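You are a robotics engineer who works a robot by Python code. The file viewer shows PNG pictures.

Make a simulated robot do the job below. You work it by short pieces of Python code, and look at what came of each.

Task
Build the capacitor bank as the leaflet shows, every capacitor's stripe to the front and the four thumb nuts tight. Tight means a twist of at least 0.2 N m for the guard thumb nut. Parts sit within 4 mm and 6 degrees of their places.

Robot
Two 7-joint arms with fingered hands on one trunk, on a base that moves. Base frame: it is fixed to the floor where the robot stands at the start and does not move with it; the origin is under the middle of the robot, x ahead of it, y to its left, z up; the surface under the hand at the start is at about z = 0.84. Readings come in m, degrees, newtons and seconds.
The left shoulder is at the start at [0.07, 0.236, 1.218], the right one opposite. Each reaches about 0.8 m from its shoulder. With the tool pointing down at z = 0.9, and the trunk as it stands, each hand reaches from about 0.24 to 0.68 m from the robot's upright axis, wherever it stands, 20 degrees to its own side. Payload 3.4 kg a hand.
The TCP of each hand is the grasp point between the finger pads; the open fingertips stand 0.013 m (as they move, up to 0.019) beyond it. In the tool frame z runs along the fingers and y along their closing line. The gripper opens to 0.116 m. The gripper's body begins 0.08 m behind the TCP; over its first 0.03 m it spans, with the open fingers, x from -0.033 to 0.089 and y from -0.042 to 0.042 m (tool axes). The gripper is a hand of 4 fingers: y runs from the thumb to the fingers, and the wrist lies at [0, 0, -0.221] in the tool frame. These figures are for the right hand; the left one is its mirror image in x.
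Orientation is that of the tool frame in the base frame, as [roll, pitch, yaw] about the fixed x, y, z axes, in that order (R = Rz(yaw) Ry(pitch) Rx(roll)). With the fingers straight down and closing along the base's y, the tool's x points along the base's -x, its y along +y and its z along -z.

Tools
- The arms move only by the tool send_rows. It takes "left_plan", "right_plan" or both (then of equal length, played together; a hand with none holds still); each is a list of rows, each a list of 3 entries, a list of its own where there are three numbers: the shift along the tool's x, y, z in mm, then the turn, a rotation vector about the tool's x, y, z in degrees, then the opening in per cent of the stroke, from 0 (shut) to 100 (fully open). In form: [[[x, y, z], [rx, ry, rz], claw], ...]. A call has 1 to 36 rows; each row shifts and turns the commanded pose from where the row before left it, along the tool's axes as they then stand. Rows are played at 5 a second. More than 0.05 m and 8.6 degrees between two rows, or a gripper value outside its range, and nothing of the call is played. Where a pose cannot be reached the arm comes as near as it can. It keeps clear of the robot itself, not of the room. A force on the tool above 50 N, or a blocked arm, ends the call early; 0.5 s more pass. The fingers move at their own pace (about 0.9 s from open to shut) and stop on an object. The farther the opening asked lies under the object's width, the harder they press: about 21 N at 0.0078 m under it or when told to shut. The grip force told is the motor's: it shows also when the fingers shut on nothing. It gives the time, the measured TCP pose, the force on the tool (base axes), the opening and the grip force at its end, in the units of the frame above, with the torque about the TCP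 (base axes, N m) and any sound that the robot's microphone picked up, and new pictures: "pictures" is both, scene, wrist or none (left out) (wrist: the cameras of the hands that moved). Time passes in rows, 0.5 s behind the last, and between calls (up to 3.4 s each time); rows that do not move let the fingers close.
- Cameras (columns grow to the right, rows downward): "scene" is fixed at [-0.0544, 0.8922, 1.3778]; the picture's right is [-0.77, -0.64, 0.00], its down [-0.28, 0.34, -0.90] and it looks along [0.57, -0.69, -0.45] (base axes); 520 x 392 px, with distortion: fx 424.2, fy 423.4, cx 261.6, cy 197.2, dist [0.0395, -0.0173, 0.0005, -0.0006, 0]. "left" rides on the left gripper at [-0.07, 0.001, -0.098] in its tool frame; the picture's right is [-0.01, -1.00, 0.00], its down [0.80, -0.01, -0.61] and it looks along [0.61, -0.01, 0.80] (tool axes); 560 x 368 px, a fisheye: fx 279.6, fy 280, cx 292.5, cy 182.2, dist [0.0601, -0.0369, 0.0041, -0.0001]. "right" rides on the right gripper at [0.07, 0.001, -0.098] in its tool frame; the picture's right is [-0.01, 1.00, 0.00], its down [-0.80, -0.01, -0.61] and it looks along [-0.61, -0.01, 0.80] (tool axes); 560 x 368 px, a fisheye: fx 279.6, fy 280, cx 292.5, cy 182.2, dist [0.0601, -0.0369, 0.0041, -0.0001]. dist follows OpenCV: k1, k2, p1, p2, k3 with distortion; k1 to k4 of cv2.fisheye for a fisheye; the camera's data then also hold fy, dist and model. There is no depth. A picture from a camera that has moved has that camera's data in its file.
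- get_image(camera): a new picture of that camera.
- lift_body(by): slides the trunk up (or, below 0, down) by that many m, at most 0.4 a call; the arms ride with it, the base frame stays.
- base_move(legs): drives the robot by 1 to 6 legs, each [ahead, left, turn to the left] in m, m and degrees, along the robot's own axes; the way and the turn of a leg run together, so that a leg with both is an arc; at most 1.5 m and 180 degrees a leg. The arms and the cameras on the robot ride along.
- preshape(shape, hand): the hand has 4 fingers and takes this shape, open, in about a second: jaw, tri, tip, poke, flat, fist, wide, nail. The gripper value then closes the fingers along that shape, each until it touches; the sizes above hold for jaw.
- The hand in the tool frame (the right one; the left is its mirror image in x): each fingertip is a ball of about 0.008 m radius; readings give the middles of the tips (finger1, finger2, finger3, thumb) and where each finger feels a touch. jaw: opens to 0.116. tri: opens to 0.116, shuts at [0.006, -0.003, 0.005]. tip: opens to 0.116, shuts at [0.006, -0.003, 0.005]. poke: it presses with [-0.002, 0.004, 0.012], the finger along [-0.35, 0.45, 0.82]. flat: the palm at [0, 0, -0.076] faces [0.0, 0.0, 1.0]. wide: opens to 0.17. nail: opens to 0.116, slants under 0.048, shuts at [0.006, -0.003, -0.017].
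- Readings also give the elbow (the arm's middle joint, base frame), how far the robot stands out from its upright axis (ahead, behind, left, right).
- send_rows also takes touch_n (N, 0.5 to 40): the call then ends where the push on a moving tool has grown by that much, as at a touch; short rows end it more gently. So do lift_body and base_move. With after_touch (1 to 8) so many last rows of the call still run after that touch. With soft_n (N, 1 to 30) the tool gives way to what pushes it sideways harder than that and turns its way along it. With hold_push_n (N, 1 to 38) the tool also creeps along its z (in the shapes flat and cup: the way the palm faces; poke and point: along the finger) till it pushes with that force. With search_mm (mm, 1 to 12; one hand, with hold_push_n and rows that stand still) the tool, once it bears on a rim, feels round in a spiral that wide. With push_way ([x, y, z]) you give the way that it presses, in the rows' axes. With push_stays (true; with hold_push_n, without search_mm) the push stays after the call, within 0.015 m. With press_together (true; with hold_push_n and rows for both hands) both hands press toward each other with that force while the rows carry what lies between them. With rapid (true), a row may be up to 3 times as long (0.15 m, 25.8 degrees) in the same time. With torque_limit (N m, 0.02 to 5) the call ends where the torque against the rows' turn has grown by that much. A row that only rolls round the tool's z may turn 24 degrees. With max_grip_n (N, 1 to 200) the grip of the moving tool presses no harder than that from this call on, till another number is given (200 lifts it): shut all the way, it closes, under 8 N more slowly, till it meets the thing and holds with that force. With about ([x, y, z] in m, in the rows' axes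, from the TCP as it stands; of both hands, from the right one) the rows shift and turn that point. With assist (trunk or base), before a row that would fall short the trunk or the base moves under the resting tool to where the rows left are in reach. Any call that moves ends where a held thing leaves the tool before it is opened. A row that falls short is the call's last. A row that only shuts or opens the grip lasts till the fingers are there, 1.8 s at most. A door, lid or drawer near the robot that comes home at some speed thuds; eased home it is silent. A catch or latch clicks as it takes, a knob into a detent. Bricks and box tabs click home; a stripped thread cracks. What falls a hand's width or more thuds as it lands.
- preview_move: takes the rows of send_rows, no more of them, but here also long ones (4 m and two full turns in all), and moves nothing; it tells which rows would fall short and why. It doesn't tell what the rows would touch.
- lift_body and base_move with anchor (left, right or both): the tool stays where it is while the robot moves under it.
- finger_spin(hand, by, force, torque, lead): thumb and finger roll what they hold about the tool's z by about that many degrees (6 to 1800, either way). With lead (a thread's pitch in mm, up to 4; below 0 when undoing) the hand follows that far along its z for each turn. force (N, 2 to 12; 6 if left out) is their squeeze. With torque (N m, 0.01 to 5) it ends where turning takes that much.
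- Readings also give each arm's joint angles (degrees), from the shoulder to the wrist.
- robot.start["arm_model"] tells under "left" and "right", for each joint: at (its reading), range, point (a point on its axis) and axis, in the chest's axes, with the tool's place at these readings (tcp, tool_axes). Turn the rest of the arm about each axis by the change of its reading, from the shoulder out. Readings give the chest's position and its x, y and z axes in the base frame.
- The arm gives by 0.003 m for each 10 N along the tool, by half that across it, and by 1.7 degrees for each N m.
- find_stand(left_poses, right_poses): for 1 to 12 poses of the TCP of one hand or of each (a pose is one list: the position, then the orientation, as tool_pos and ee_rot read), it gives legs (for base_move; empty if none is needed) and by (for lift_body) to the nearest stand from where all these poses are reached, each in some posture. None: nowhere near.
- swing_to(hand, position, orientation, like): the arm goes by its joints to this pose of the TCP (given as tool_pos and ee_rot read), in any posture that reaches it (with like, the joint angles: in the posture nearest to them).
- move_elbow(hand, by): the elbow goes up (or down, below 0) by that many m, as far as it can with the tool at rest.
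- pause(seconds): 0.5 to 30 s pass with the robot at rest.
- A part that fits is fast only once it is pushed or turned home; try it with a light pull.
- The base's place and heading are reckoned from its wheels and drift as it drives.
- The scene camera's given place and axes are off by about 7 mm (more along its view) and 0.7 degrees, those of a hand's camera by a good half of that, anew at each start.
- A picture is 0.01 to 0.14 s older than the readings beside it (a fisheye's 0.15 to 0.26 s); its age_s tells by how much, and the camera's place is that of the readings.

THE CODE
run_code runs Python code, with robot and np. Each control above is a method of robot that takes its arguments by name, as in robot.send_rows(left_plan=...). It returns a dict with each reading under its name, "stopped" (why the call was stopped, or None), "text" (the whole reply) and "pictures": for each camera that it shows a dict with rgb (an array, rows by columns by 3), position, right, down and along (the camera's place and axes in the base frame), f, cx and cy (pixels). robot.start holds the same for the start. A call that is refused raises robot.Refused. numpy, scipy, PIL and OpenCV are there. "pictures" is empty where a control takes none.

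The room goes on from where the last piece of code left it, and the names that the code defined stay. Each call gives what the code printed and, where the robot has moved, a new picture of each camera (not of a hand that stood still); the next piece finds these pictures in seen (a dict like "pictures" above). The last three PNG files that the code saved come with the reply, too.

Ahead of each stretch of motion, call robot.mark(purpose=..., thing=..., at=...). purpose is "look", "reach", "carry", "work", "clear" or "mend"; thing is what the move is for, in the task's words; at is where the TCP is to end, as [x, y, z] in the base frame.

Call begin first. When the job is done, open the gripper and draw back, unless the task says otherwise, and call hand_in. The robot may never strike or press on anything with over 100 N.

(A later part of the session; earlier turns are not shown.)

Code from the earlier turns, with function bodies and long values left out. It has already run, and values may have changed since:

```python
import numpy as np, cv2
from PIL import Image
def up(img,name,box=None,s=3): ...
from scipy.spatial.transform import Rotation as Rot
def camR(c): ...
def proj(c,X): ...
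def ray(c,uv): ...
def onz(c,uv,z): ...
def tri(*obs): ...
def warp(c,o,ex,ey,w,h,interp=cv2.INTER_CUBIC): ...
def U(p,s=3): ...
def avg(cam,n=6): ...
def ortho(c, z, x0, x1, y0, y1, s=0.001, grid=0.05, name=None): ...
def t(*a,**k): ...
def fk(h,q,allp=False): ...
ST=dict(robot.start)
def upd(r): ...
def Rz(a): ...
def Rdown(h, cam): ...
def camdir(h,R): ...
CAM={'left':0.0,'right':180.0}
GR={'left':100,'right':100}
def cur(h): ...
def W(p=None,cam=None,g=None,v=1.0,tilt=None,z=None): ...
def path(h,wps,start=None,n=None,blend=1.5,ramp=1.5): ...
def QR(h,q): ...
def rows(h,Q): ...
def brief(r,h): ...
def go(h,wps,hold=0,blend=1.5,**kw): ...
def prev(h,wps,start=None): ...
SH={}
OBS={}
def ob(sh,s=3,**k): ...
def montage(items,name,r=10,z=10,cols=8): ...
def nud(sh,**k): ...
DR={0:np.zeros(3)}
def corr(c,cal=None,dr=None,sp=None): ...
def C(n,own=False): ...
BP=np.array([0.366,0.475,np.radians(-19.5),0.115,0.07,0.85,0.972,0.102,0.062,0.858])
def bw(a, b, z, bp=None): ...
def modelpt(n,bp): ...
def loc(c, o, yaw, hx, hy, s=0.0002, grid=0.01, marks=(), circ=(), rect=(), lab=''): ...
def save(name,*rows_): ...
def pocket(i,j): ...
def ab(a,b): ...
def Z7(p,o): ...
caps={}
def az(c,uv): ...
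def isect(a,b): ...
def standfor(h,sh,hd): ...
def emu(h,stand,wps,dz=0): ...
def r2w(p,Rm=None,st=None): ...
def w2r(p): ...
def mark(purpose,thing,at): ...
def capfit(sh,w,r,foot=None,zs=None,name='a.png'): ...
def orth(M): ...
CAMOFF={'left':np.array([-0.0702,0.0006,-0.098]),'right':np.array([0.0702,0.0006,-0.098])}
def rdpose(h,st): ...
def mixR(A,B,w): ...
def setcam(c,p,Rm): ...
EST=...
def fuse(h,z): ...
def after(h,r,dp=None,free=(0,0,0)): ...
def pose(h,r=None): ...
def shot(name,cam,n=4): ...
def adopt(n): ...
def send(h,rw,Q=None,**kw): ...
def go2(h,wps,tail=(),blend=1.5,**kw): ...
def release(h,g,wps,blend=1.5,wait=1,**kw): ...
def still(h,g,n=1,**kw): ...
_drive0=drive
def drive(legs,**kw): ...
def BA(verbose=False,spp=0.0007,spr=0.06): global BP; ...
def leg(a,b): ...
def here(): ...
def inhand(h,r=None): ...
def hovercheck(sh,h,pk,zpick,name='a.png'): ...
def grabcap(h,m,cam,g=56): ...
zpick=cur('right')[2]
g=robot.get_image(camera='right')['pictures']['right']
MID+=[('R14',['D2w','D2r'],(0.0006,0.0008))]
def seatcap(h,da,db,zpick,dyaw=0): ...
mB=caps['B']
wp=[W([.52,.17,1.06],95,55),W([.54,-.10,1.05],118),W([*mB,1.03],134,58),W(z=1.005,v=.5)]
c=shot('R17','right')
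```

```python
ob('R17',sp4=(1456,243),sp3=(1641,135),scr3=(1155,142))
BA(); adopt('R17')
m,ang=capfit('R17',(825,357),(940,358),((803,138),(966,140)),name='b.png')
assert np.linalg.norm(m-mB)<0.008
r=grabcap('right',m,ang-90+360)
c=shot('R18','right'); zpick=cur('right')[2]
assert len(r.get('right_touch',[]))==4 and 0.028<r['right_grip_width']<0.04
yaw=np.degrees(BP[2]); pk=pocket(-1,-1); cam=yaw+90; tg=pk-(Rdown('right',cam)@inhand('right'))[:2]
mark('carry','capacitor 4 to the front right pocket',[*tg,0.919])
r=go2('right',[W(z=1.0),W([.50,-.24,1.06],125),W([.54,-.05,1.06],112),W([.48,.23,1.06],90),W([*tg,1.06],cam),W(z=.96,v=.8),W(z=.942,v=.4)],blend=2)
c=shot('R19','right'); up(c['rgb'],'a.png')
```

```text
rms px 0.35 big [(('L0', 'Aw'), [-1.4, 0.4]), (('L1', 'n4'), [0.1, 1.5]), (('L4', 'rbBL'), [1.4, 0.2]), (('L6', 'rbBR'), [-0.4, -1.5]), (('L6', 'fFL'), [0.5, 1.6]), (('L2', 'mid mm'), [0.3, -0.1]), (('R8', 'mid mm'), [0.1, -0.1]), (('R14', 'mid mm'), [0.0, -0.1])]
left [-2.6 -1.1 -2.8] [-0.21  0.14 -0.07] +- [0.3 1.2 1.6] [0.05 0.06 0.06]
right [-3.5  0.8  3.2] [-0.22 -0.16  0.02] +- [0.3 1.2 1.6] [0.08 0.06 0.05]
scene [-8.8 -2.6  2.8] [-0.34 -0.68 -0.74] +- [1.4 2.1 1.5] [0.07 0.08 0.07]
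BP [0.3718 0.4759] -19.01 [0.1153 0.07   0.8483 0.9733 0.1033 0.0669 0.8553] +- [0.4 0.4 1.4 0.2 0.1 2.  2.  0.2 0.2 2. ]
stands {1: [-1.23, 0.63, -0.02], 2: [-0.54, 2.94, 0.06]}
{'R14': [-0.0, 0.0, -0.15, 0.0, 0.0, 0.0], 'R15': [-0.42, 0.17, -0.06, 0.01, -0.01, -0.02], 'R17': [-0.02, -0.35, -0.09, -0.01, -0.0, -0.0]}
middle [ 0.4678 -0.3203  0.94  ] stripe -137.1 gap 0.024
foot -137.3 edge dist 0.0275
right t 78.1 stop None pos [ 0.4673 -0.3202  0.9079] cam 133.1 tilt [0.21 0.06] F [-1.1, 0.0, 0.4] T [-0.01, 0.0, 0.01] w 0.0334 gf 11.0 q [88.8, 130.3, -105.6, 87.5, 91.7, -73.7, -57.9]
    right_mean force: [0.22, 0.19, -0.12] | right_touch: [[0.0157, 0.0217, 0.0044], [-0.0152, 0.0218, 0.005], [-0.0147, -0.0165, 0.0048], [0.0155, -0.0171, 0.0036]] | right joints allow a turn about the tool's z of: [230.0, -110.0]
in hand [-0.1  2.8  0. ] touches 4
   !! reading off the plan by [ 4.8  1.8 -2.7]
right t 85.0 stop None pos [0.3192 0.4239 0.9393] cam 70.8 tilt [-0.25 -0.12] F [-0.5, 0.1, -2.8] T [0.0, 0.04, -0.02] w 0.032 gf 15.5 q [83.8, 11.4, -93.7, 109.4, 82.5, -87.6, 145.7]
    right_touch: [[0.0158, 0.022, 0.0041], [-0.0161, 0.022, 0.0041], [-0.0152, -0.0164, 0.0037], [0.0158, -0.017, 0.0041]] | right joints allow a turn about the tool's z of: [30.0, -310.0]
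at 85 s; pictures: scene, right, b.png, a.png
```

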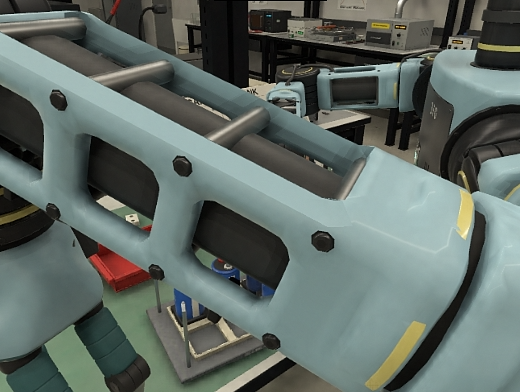

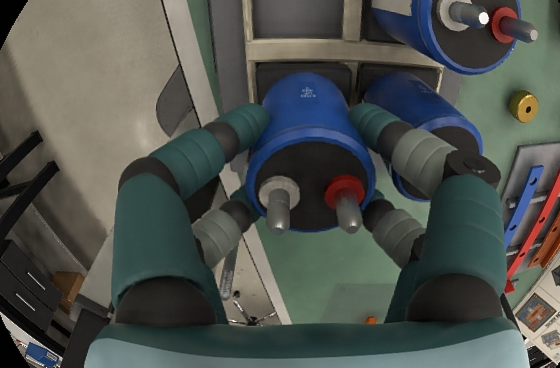

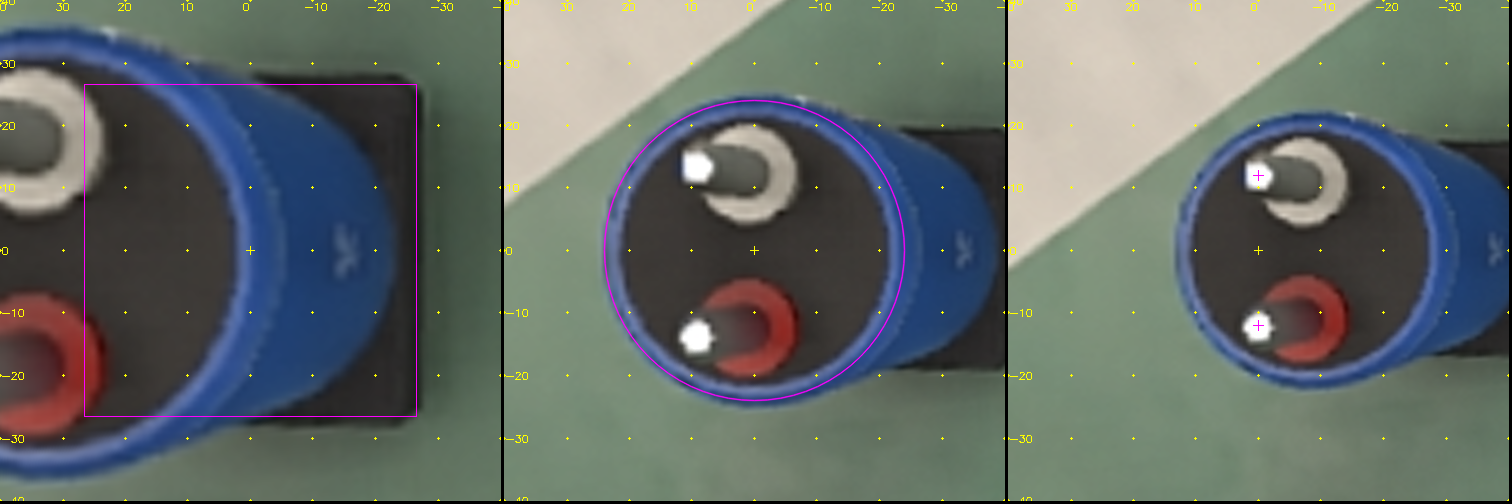

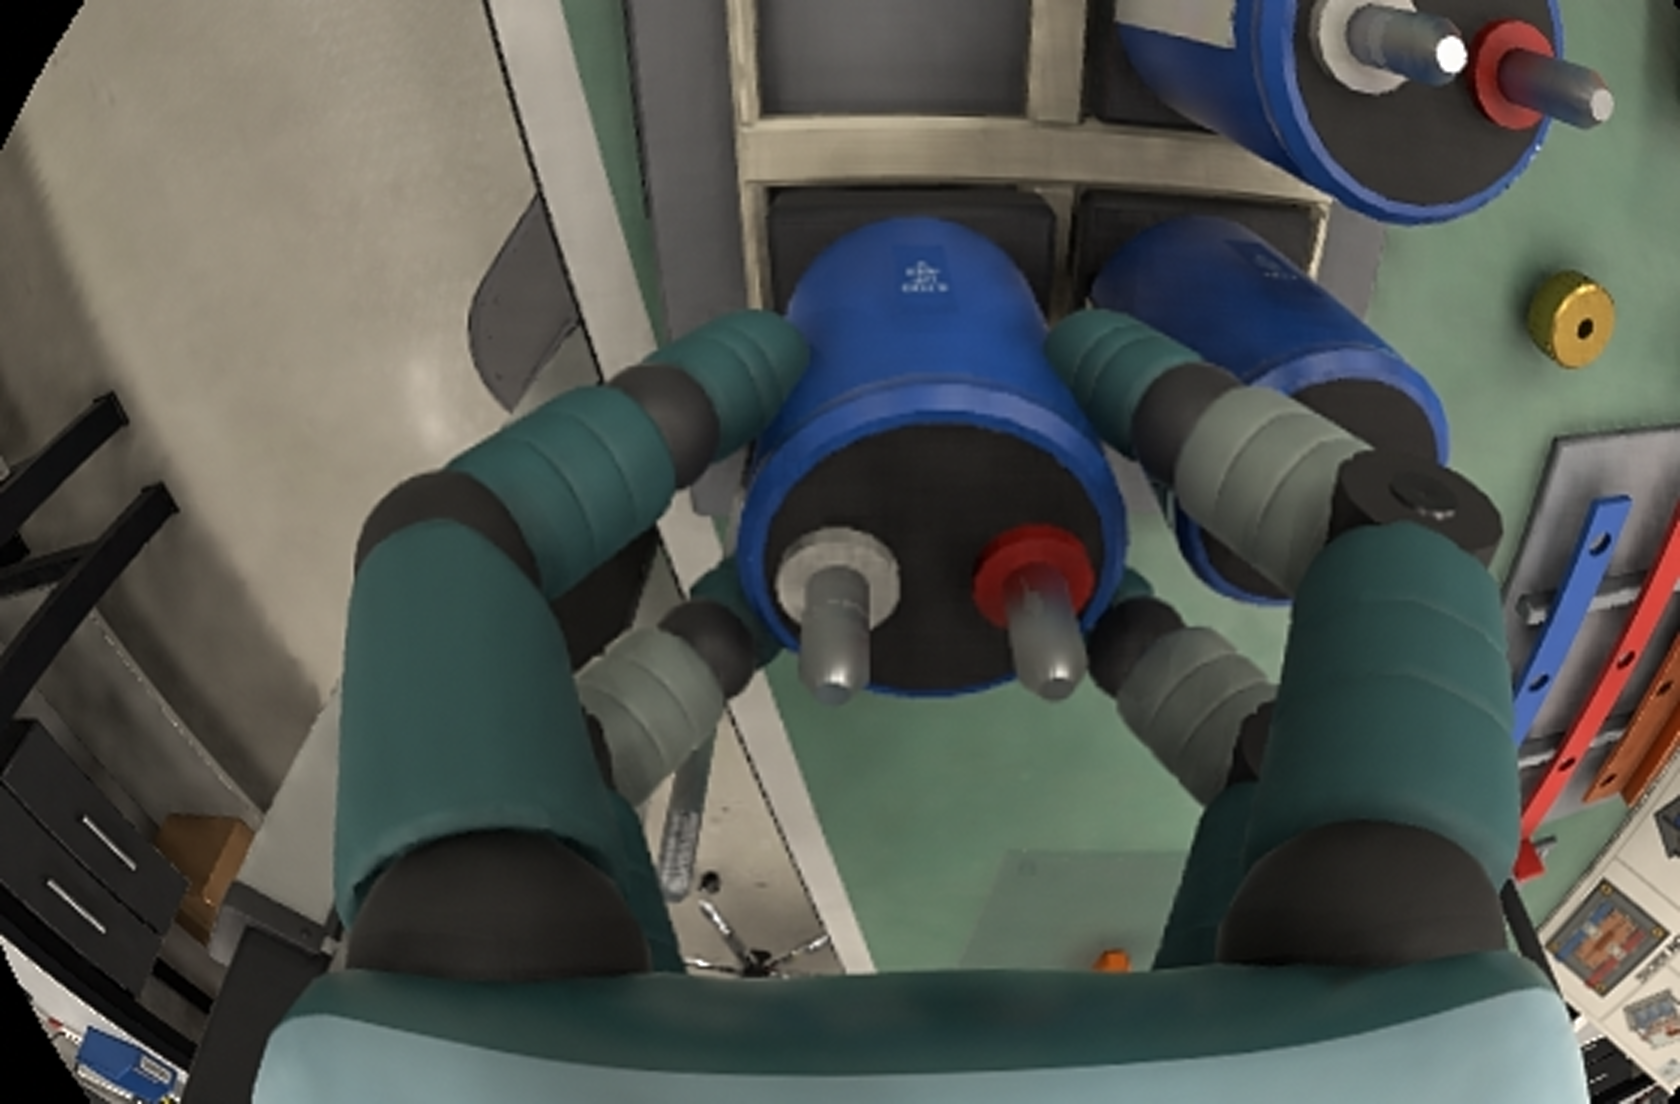

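```python
ob('R19',n1=(1585,327),P2w=(1451,54),P2r=(1601,103),b3=(1600,544),b2=(1538,682),r2=(1625,659),r1=(1567,766),rtFR=(676,893))
BA(); adopt('R19')
hovercheck('R19','right',pocket(-1,-1),zpick)
```

```text
rms px 0.34 big [(('L0', 'Aw'), [-1.3, 0.4]), (('L1', 'n4'), [0.1, 1.4]), (('L4', 'rbBL'), [1.3, 0.2]), (('L6', 'rbBR'), [-0.4, -1.5]), (('L6', 'fFL'), [0.5, 1.6]), (('L2', 'mid mm'), [0.3, -0.0]), (('R8', 'mid mm'), [0.0, -0.1]), (('R14', 'mid mm'), [-0.1, -0.2])]
left [-2.6 -1.2 -2.7] [-0.22  0.15 -0.07] +- [0.3 1.2 1.6] [0.05 0.06 0.06]
right [-3.6  0.9  3.2] [-0.2  -0.17  0.03] +- [0.2 1.2 1.6] [0.08 0.06 0.05]
scene [-9.1 -2.6  3.1] [-0.33 -0.66 -0.74] +- [1.4 2.1 1.5] [0.07 0.08 0.07]
BP [0.372  0.4758] -19.0 [0.1152 0.0699 0.8484 0.9732 0.1033 0.0669 0.8554] +- [0.4 0.4 1.4 0.2 0.1 2.  2.  0.2 0.2 2. ]
stands {1: [-1.18, 0.61, -0.01], 2: [-0.76, 2.96, 0.07]}
{'R15': [0.08, 0.75, 0.1, -0.01, -0.0, -0.06], 'R17': [0.01, -0.38, -0.09, -0.01, -0.0, -0.0], 'R19': [-1.04, -0.52, 0.26, 0.02, 0.01, 0.04]}
axis off a,b mm [2.6 1.9] cam 89.89390192338675
at 85 s; pictures: a.png
```

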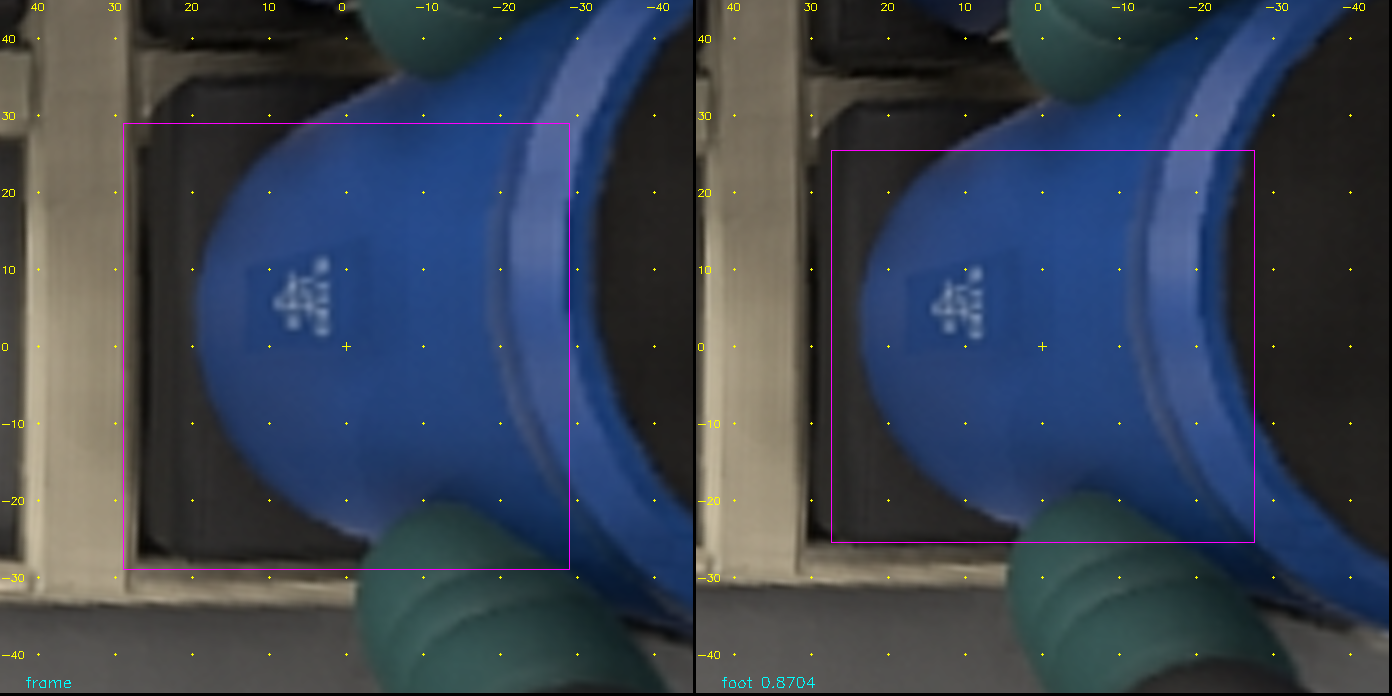

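```python
r=seatcap('right',-0.0028,-0.0026,zpick)
c=shot('R20','right'); up(c['rgb'],'a.png',(140,0,480,200),4)
```

```text
right t 87.3 stop stopped in row 8 (right hand): the force on the tool changed by as much as was asked; the commanded pose now lies on the row's line, as far along as the tool got pos [0.3138 0.4209 0.9183] cam 70.9 tilt [ 0.25 -0.19] F [0.2, 0.5, -1.7] T [0.01, -0.03, -0.02] w 0.0326 gf 14.9 q [81.6, 11.4, -95.9, 109.7, 79.2, -85.6, 146.5]
    right_touch: [[0.0167, 0.0214, 0.0044], [-0.0161, 0.0219, 0.0039], [-0.0147, -0.0162, 0.0038], [0.0164, -0.0165, 0.0043]] | right joints allow a turn about the tool's z of: [40.0, -320.0] | stopped in row 8 (right hand): the force on the tool changed by as much as was asked; the commanded pose now lies on the row's line, as far along as the tool got
rise 0.0107
at 87 s; pictures: scene, right, a.png
```

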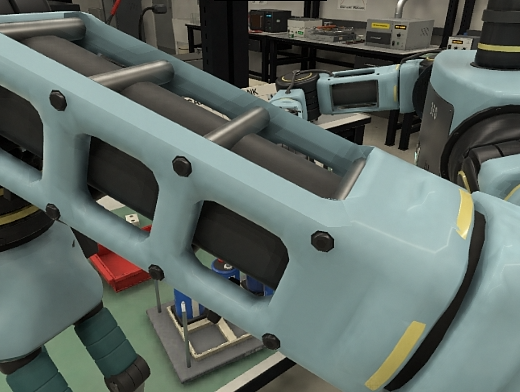

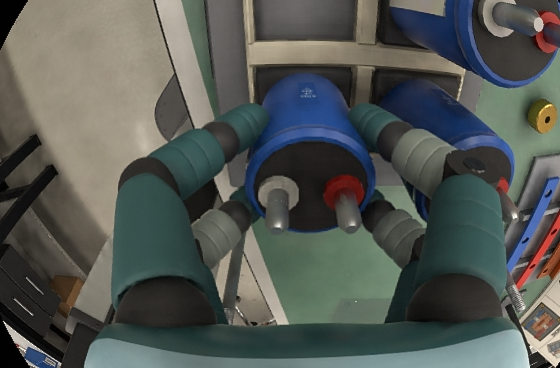

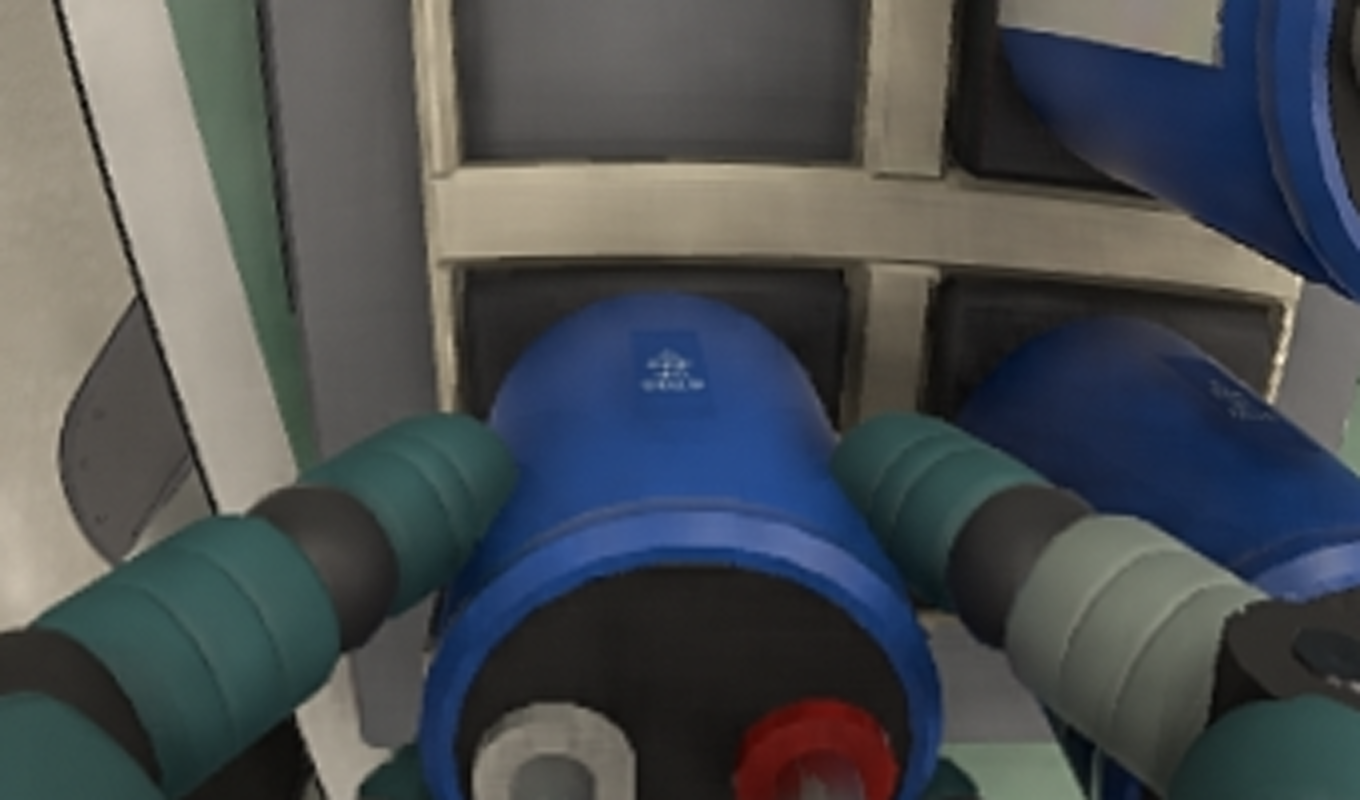

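```python
up(SH['S0']['rgb'],'a.png',(400,100,520,392),4); 
save('a.png',[cv2.resize(SH[s]['rgb'][100:392,380:520],None,fx=4,fy=4,interpolation=cv2.INTER_CUBIC) for s in('S0','S6')])
up(SH['L9']['rgb'],'b.png')
print([onz(C('L0',1),U(p),0.838).round(3) for p in((117,373),(600,432),(1100,526),(1660,640))])
print([onz(C('R7',1),U(p),0.838).round(3) for p in((408,10),(362,460))],[onz(C('R17',1),U(p),0.838).round(3) for p in((228,5),(1090,872))])
```

```text
[array([0.332, 0.922, 0.838]), array([0.269, 0.566, 0.838]), array([0.207, 0.278, 0.838]), array([ 0.087, -0.326,  0.838])]
[array([ 0.125, -0.155,  0.838]), array([ 0.091, -0.331,  0.838])] [array([ 0.236, -0.398,  0.838]), array([ 0.821, -0.508,  0.838])]
at 87 s; pictures: a.png, b.png
```

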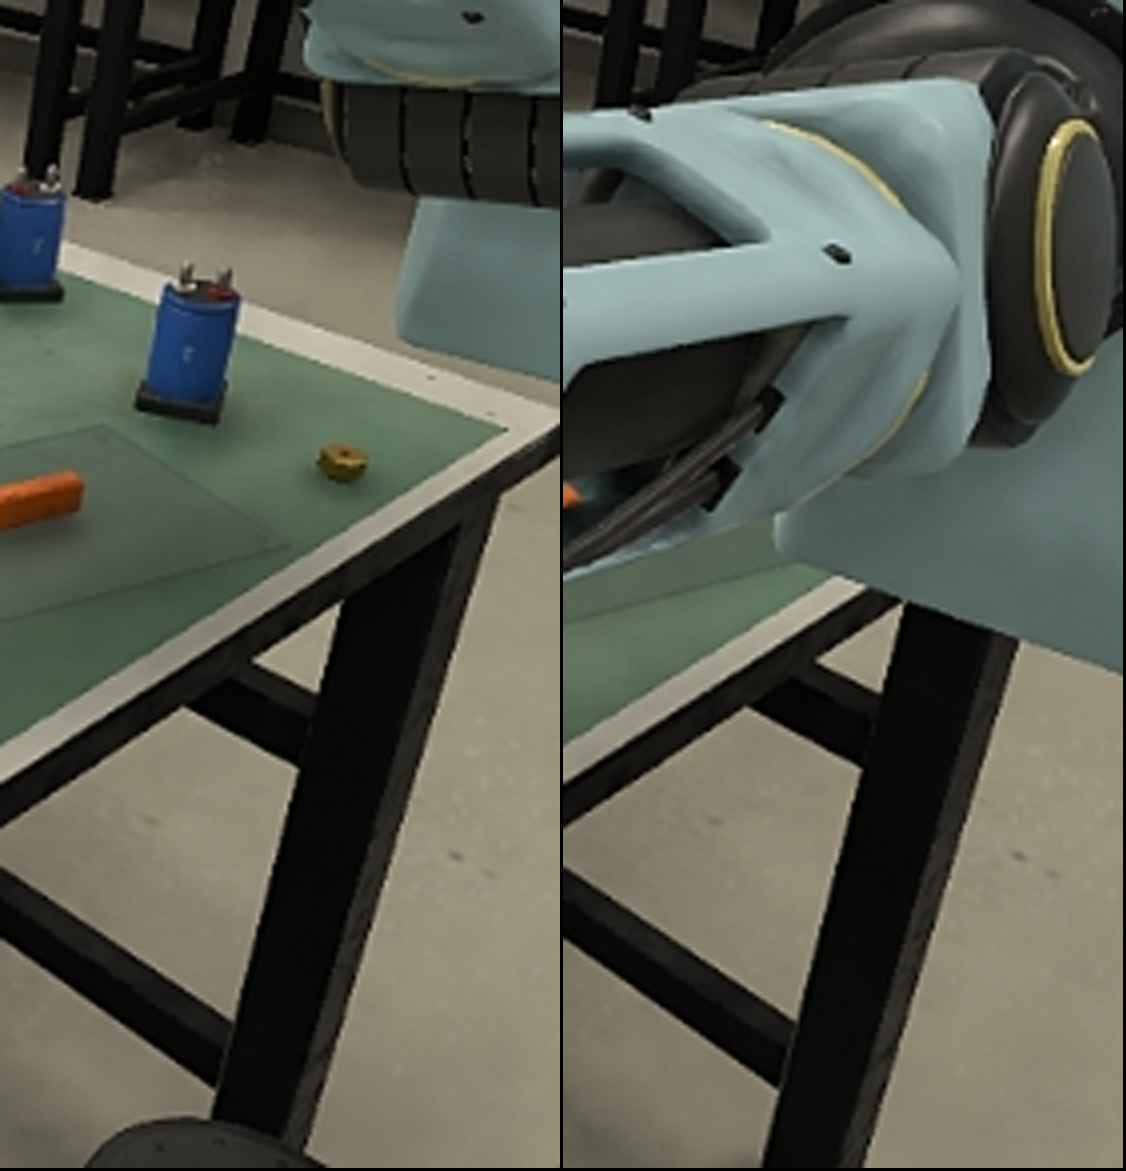

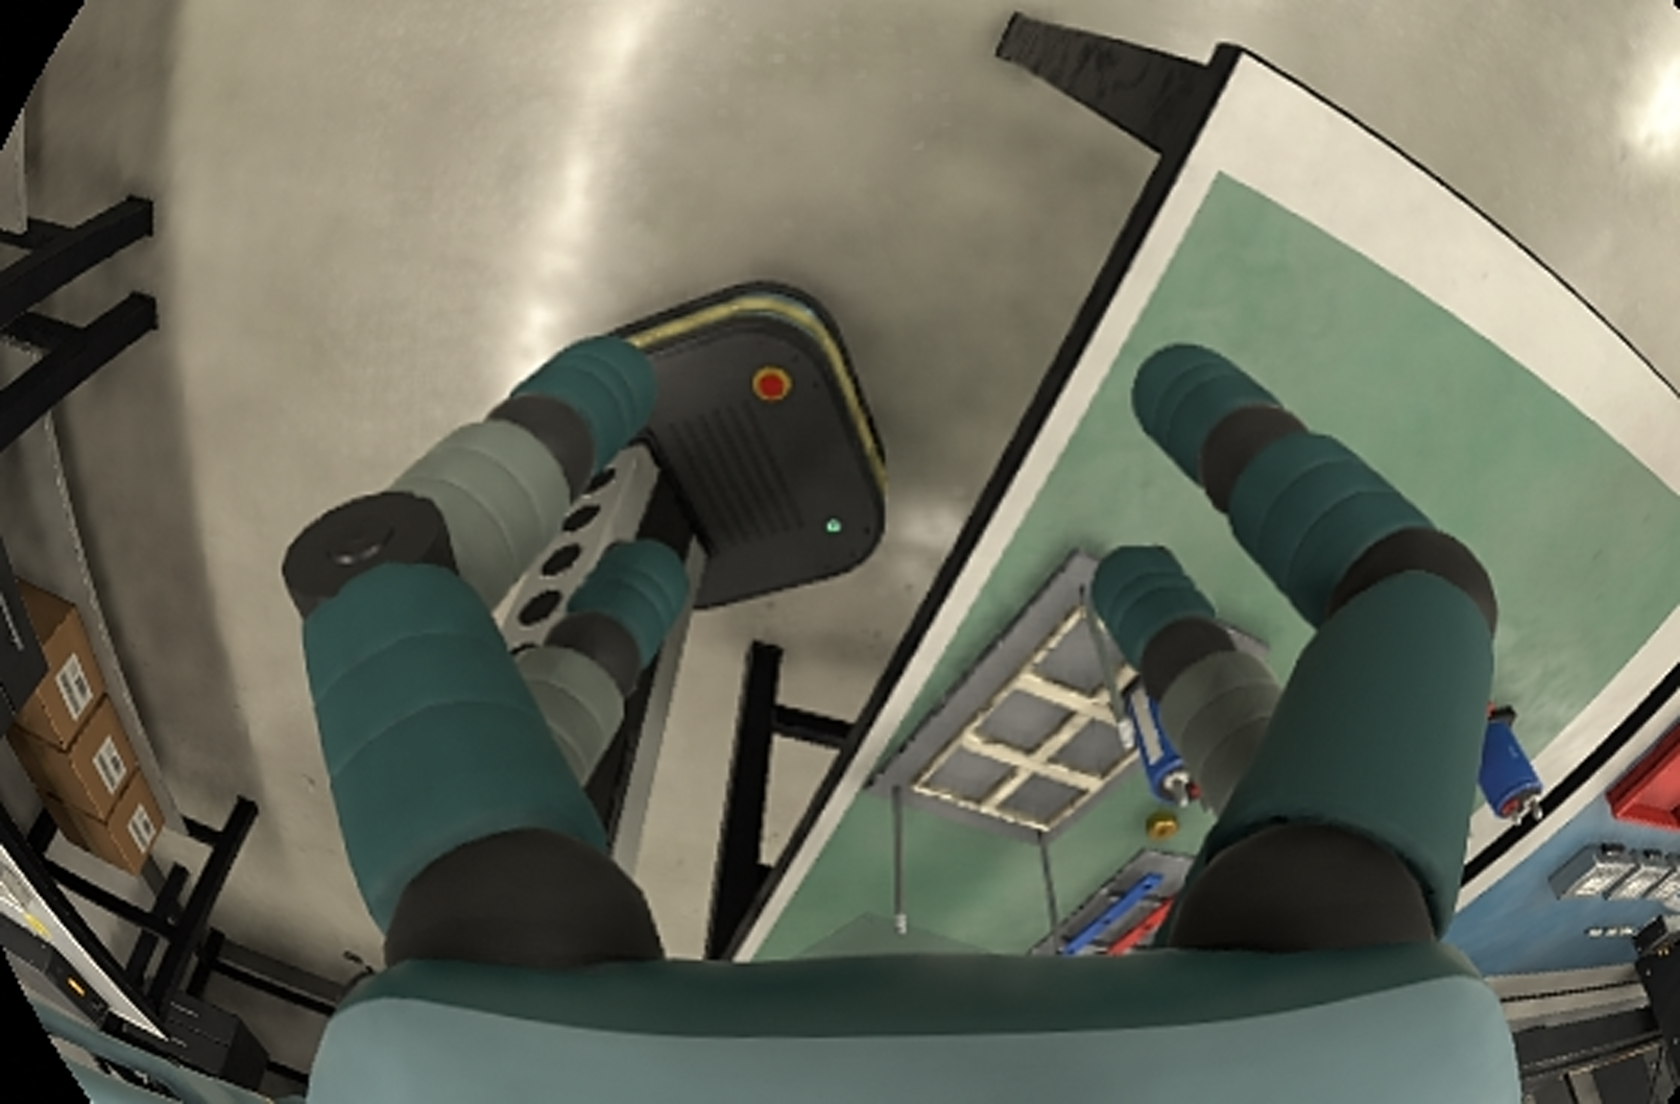

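```python
def inrobot(n):
    c=dict(C(n,1)); st=SH[n]['st']; k=SH[n]['stand']
    ch=np.array(st['chest position']); hd=st['robot x, y, heading'][2]; o=r2w([ch[0]-0.0035*np.cos(np.radians(hd)),ch[1]-0.0035*np.sin(np.radians(hd)),0],st=k); Rm=Rz(-hd-np.degrees(DR[k][2]))
    c['position']=Rm@(c['position']-o)
    for a in('right','down','along'): c[a]=Rm@c[a]
    return c
print('trunk corner',tri((inrobot('S0'),(479.5,184.5)),(inrobot('S6'),(433.75,238.25))))
print('leg foot',onz(C('L9'),U((752,645)),0),onz(C('L9'),U((780,650)),0),onz(C('L9'),U((1015,14)),0),onz(C('L9'),U((998,55)),0))
print('base outline z=.05',[onz(inrobot('L9'),U(p),0.08).round(3) for p in((620,325),(740,283),(800,290),(850,370))],[onz(inrobot('L9'),U(p),0.25).round(3) for p in((885,500),(860,565),(710,605),(650,440),(705,555))])
# column edges as rays seen from above
im=np.full((900,900,3),255,np.uint8); tp=lambda p:(int(450-p[1]*1500),int(450-p[0]*1500))
for i in range(-3,4):
    cv2.line(im,tp((i*.1,-1)),tp((i*.1,1)),(200,200,200),1); cv2.line(im,tp((-1,i*.1)),tp((1,i*.1)),(200,200,200),1)
cv2.circle(im,tp((0,0)),4,(0,0,0),-1)
E=[('L0',(1105,530),(255,0,0)),('L0',(1140,540),(255,0,0)),('L0',(1187,545),(255,0,0)),('L9',(608,540),(0,150,0)),('L9',(640,520),(0,150,0)),('L9',(660,720),(0,150,0)),('L9',(636,720),(0,150,0)),('L9',(500,605),(0,150,0)),
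   ('R15',(240,700),(0,0,255)),('R15',(300,760),(0,0,255)),('R19',(290,770),(200,0,200)),('R19',(335,900),(200,0,200))]
for n,uv,col in E:
    p,d=az(inrobot(n),uv); cv2.line(im,tp(p),tp(p+d*2),col,1,cv2.LINE_AA)
Image.fromarray(im).save('a.png')
```

```text
trunk corner (array([0.098 , 0.1504, 1.072 ]), [[0.0, 0.0], [-0.0, -0.0]])
leg foot [ 0.11849635 -0.31948484  0.        ] [ 0.17727796 -0.32318118  0.        ] [0.35307606 0.91202819 0.        ] [0.34276872 0.84946987 0.        ]
base outline z=.05 [array([-0.092,  0.22 ,  0.08 ]), array([0.105, 0.219, 0.08 ]), array([0.184, 0.18 , 0.08 ]), array([0.211, 0.036, 0.08 ])] [array([ 0.223, -0.097,  0.25 ]), array([ 0.152, -0.199,  0.25 ]), array([-0.101, -0.203,  0.25 ]), array([-0.055,  0.1  ,  0.25 ]), array([-0.066, -0.108,  0.25 ])]
at 87 s; pictures: a.png
```

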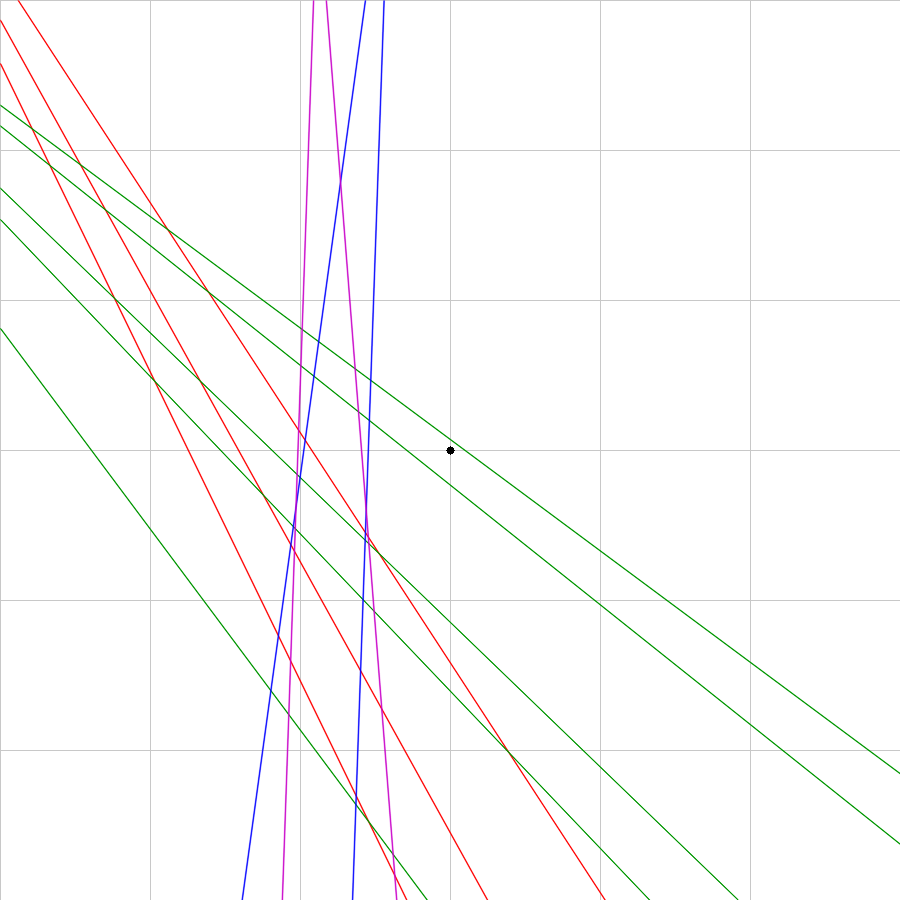

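```python
def clearance(s):
    n=np.array([1,-0.194])/np.hypot(1,.194); cs=[np.array(s[:2])+Rz(s[2])[:2,:2]@np.array(c) for c in((-.057,.107),(-.057,-.107),(-.15,.107),(-.15,-.107))]
    return min(0.154*n[0]-c@n for c in cs)
def emu(h,stand,wps,dz=0,first=None):
    now=here(); dth=now[2]-stand[2]; out=[] if first is None else list(first)
    for w in wps:
        w=dict(w)
        if w['p'] is not None:
            q=np.array(w['p'],float); q[:2]=Rz(dth)[:2,:2]@(q[:2]-stand[:2])+now[:2]; q[2]-=dz; w['p']=q
        if w['z'] is not None: w['z']=w['z']-dz
        if w['cam'] is not None: w['cam']=w['cam']+dth
        out.append(w)
    Q=path(h,out); rw=rows(h,Q[np.unique(np.linspace(0,len(Q)-1,min(37,len(Q))).round().astype(int))])
    try:
        r=robot.preview_move(**{h+'_plan':rw}); print(len(Q)-1,'rows:',r['text'].split('\n'+h+' fingertips')[0].split('; another')[0].split('; with assist')[0])
    except robot.Refused as e: print('refused',e)
sQ=standfor('right',(0.344,0.21),50); print(sQ,clearance(sQ))
up_=[W(z=1.06)]
emu('right',sQ,[W([.52,.49,1.06],100),W([*caps['E'],1.03],99),W(z=.908),W(z=1.06),W([.52,.48,1.06],200),W([*pocket(-1,0),1.06],251),W(z=.92)],first=up_)
emu('right',sQ,[W([*caps['F'],1.03],105),W(z=.908),W(z=1.06),W([*pocket(-1,1),1.06],251),W(z=.92)],first=up_)
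for dz in(0,.06,.12):
  print(dz)
  for nm,p in(('copper',(.627,.151)),('red',(.563,.178)),('blue',(.512,.188))):
    emu('right',sQ,[W([.53,.45,1.02],100),W([.62,.27,1.0],85),W([*p,.93],79),W(z=.855),W(z=.93),W([.62,.27,1.0],75),W([.53,.45,1.02],72),W([*bw(-.046 if nm=='blue' else 0,-.016,1.02)],71),W(z=.94)],dz,first=up_)
for dz in(0,-.05,-.09):
    emu('right',sQ,[W([.52,.49,1.04],150),W([.8976,.321,.93],189),W(z=.845),W(z=.93),W([.52,.49,1.02],230),W([*bw(0,0,1.02)],251),W(z=.94)],dz,first=up_)
hp=here(); pl=hp[:2]+Rz(hp[2])[:2,:2]@np.array([.18,.36]); print(pl)
prev('left',[W([*pl,.95]),W(z=.68)])
```

```text
[ 0.11745233  0.30871755 50.        ] 0.028760881031692734
46 rows: every row is in reach
43 rows: every row is in reach
0
34 rows: every row is in reach
34 rows: right hand would fall short: row 21 (row 21: joint 4 at its end (1 is at the shoulder); short by 0.021 m and 0.0 degrees
36 rows: right hand would fall short: row 16, 17, 18 (row 16: joint 4 at its end (1 is at the shoulder); short by 0.012 m and 1.0 degrees
0.06
35 rows: every row is in reach
34 rows: every row is in reach
36 rows: right hand would fall short: row 17, 18 (row 17: joint 4 at its end (1 is at the shoulder); short by 0.03 m and 1.0 degrees
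0.12
35 rows: every row is in reach
35 rows: every row is in reach
37 rows: every row is in reach
39 rows: every row is in reach
39 rows: every row is in reach
39 rows: every row is in reach
[0.03765913 0.63490158]
15 rows: left hand would fall short: row 6, 7, 8, 9 (row 6: joint 4 at its end (1 is at the shoulder); short by 0.005 m and 0.0 degrees; another posture of the arm reaches the last pose; with assist the robot looks for a place from which the rows are in reach)
left fingertips at the last pose, as now bent (base frame): [[-0.007, 0.644, 0.675], [0.0, 0.607, 0.675], [0.083, 0.621, 0.675], [0.077, 0.658, 0.676]]
at 87 s; pictures: scene
```

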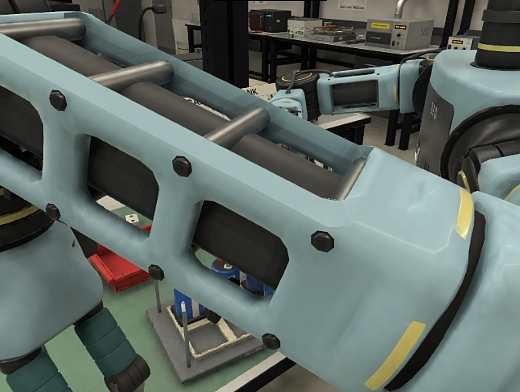

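```python
CMD={h:EST[h][1].copy() for h in EST}
def cur(h):
    p,Rm=r2w(EST[h][0],CMD[h]); c=camdir(h,Rm); c+=360*round((CAM[h]-c)/360); CAM[h]=c
    tilt=Rot.from_matrix(Rm@Rdown(h,c).T).as_rotvec(degrees=True)
    return np.r_[p,c,tilt[:2],GR[h]]
def sendm(plans,Qs=None,**kw):
    pre={}
    for h,rw in plans.items():
        Rm=CMD[h].copy(); dp=np.zeros(3)
        for a,b,g in rw: dp+=Rm@np.array(a)/1000; Rm=Rm@Rot.from_rotvec(b,degrees=True).as_matrix()
        pre[h]=(dp,Rm)
    r=upd(robot.send_rows(**{h+'_plan':rw for h,rw in plans.items()},**kw))
    for h,rw in plans.items():
        dp,Rm=pre[h]; GR[h]=rw[-1][2]
        if Qs and Qs.get(h) is not None: CAM[h]=Qs[h][-1,3]
        if any(k in kw for k in('soft_n','search_mm','assist')): after(h,r)
        elif r['stopped'] or 'hold_push_n' in kw: after(h,r,dp,(0,0,1))
        else: after(h,r,dp)
        M=EST[h][1]; CMD[h]=mixR(Rm,M,0.3) if Rot.from_matrix(Rm.T@M).magnitude()<np.radians(1.0) else M.copy()
        brief(r,h)
    return r
def send(h,rw,Q=None,**kw): return sendm({h:rw},{h:Q},**kw)
def drive(legs,**kw):
    h0=ST['robot x, y, heading'][2]; r=_drive0(legs,**kw)
    for h in EST:
        after(h,r); CMD[h]=mixR(Rz(r['robot x, y, heading'][2]-h0)@CMD[h],EST[h][1],.5)
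    return r
def lift(by,**kw):
    r=upd(robot.lift_body(by=by,**kw))
    for h in EST: after(h,r)
    print('trunk',r['chest position'],r['trunk travel left (down, up)'],r['stopped']); return r
def chestpt(x,y): hp=here(); return hp[:2]+Rz(hp[2])[:2,:2]@np.array([x,y])
wl=[W([*chestpt(.33,.45),.93]),W([*chestpt(.2,.38),.69],g=40)]
prev('left',wl)
GR['right']=40; wr=[W(z=0.96,v=.3),W(z=1.06,v=.5)]
n=max(len(path('left',wl)),len(path('right',wr)))-1
QL,QRr=path('left',wl,n=n),path('right',wr,n=n); print(n)
mark('clear','capacitor 4',[*cur('right')[:2],1.06])
r=sendm({'left':[[[0,0,0],[0,0,0],60.]]+rows('left',QL),'right':[[[0,0,0],[0,0,0],40.]]+rows('right',QRr)},{'left':QL,'right':QRr})
c=shot('R21','right'); s=shot('S21','scene'); up(c['rgb'],'a.png'); up(s['rgb'],'b.png')
```

```text
13 rows: every row is in reach
left fingertips at the last pose, as now bent (base frame): [[0.001, 0.671, 0.685], [0.008, 0.634, 0.685], [0.091, 0.648, 0.685], [0.085, 0.685, 0.686]]
13
   !! reading off the plan by [-4.1  1.5 -0. ]
left t 91.3 stop None pos [0.0418 0.6634 0.69  ] cam 99.4 tilt [ 0.01 -0.09] F [-0.3, 0.9, 0.3] T [0.02, 0.01, -0.04] w 0.0474 gf 0.1 q [-49.6, 40.0, 8.9, 115.4, -144.6, 65.7, -8.2]
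    left joints allow a turn about the tool's z of: [200.0, -210.0] | right joints allow a turn about the tool's z of: [20.0, -310.0]
right t 91.3 stop None pos [0.3138 0.4213 1.0602] cam 70.9 tilt [-0.07  0.09] F [0.1, -1.0, -0.3] T [0.0, -0.01, 0.03] w 0.0479 gf 0.1 q [92.4, 10.5, -79.4, 109.0, 96.0, -99.5, 146.5]
    left joints allow a turn about the tool's z of: [200.0, -210.0] | right joints allow a turn about the tool's z of: [20.0, -310.0]
at 91 s; pictures: scene, right, left, a.png, b.png
```

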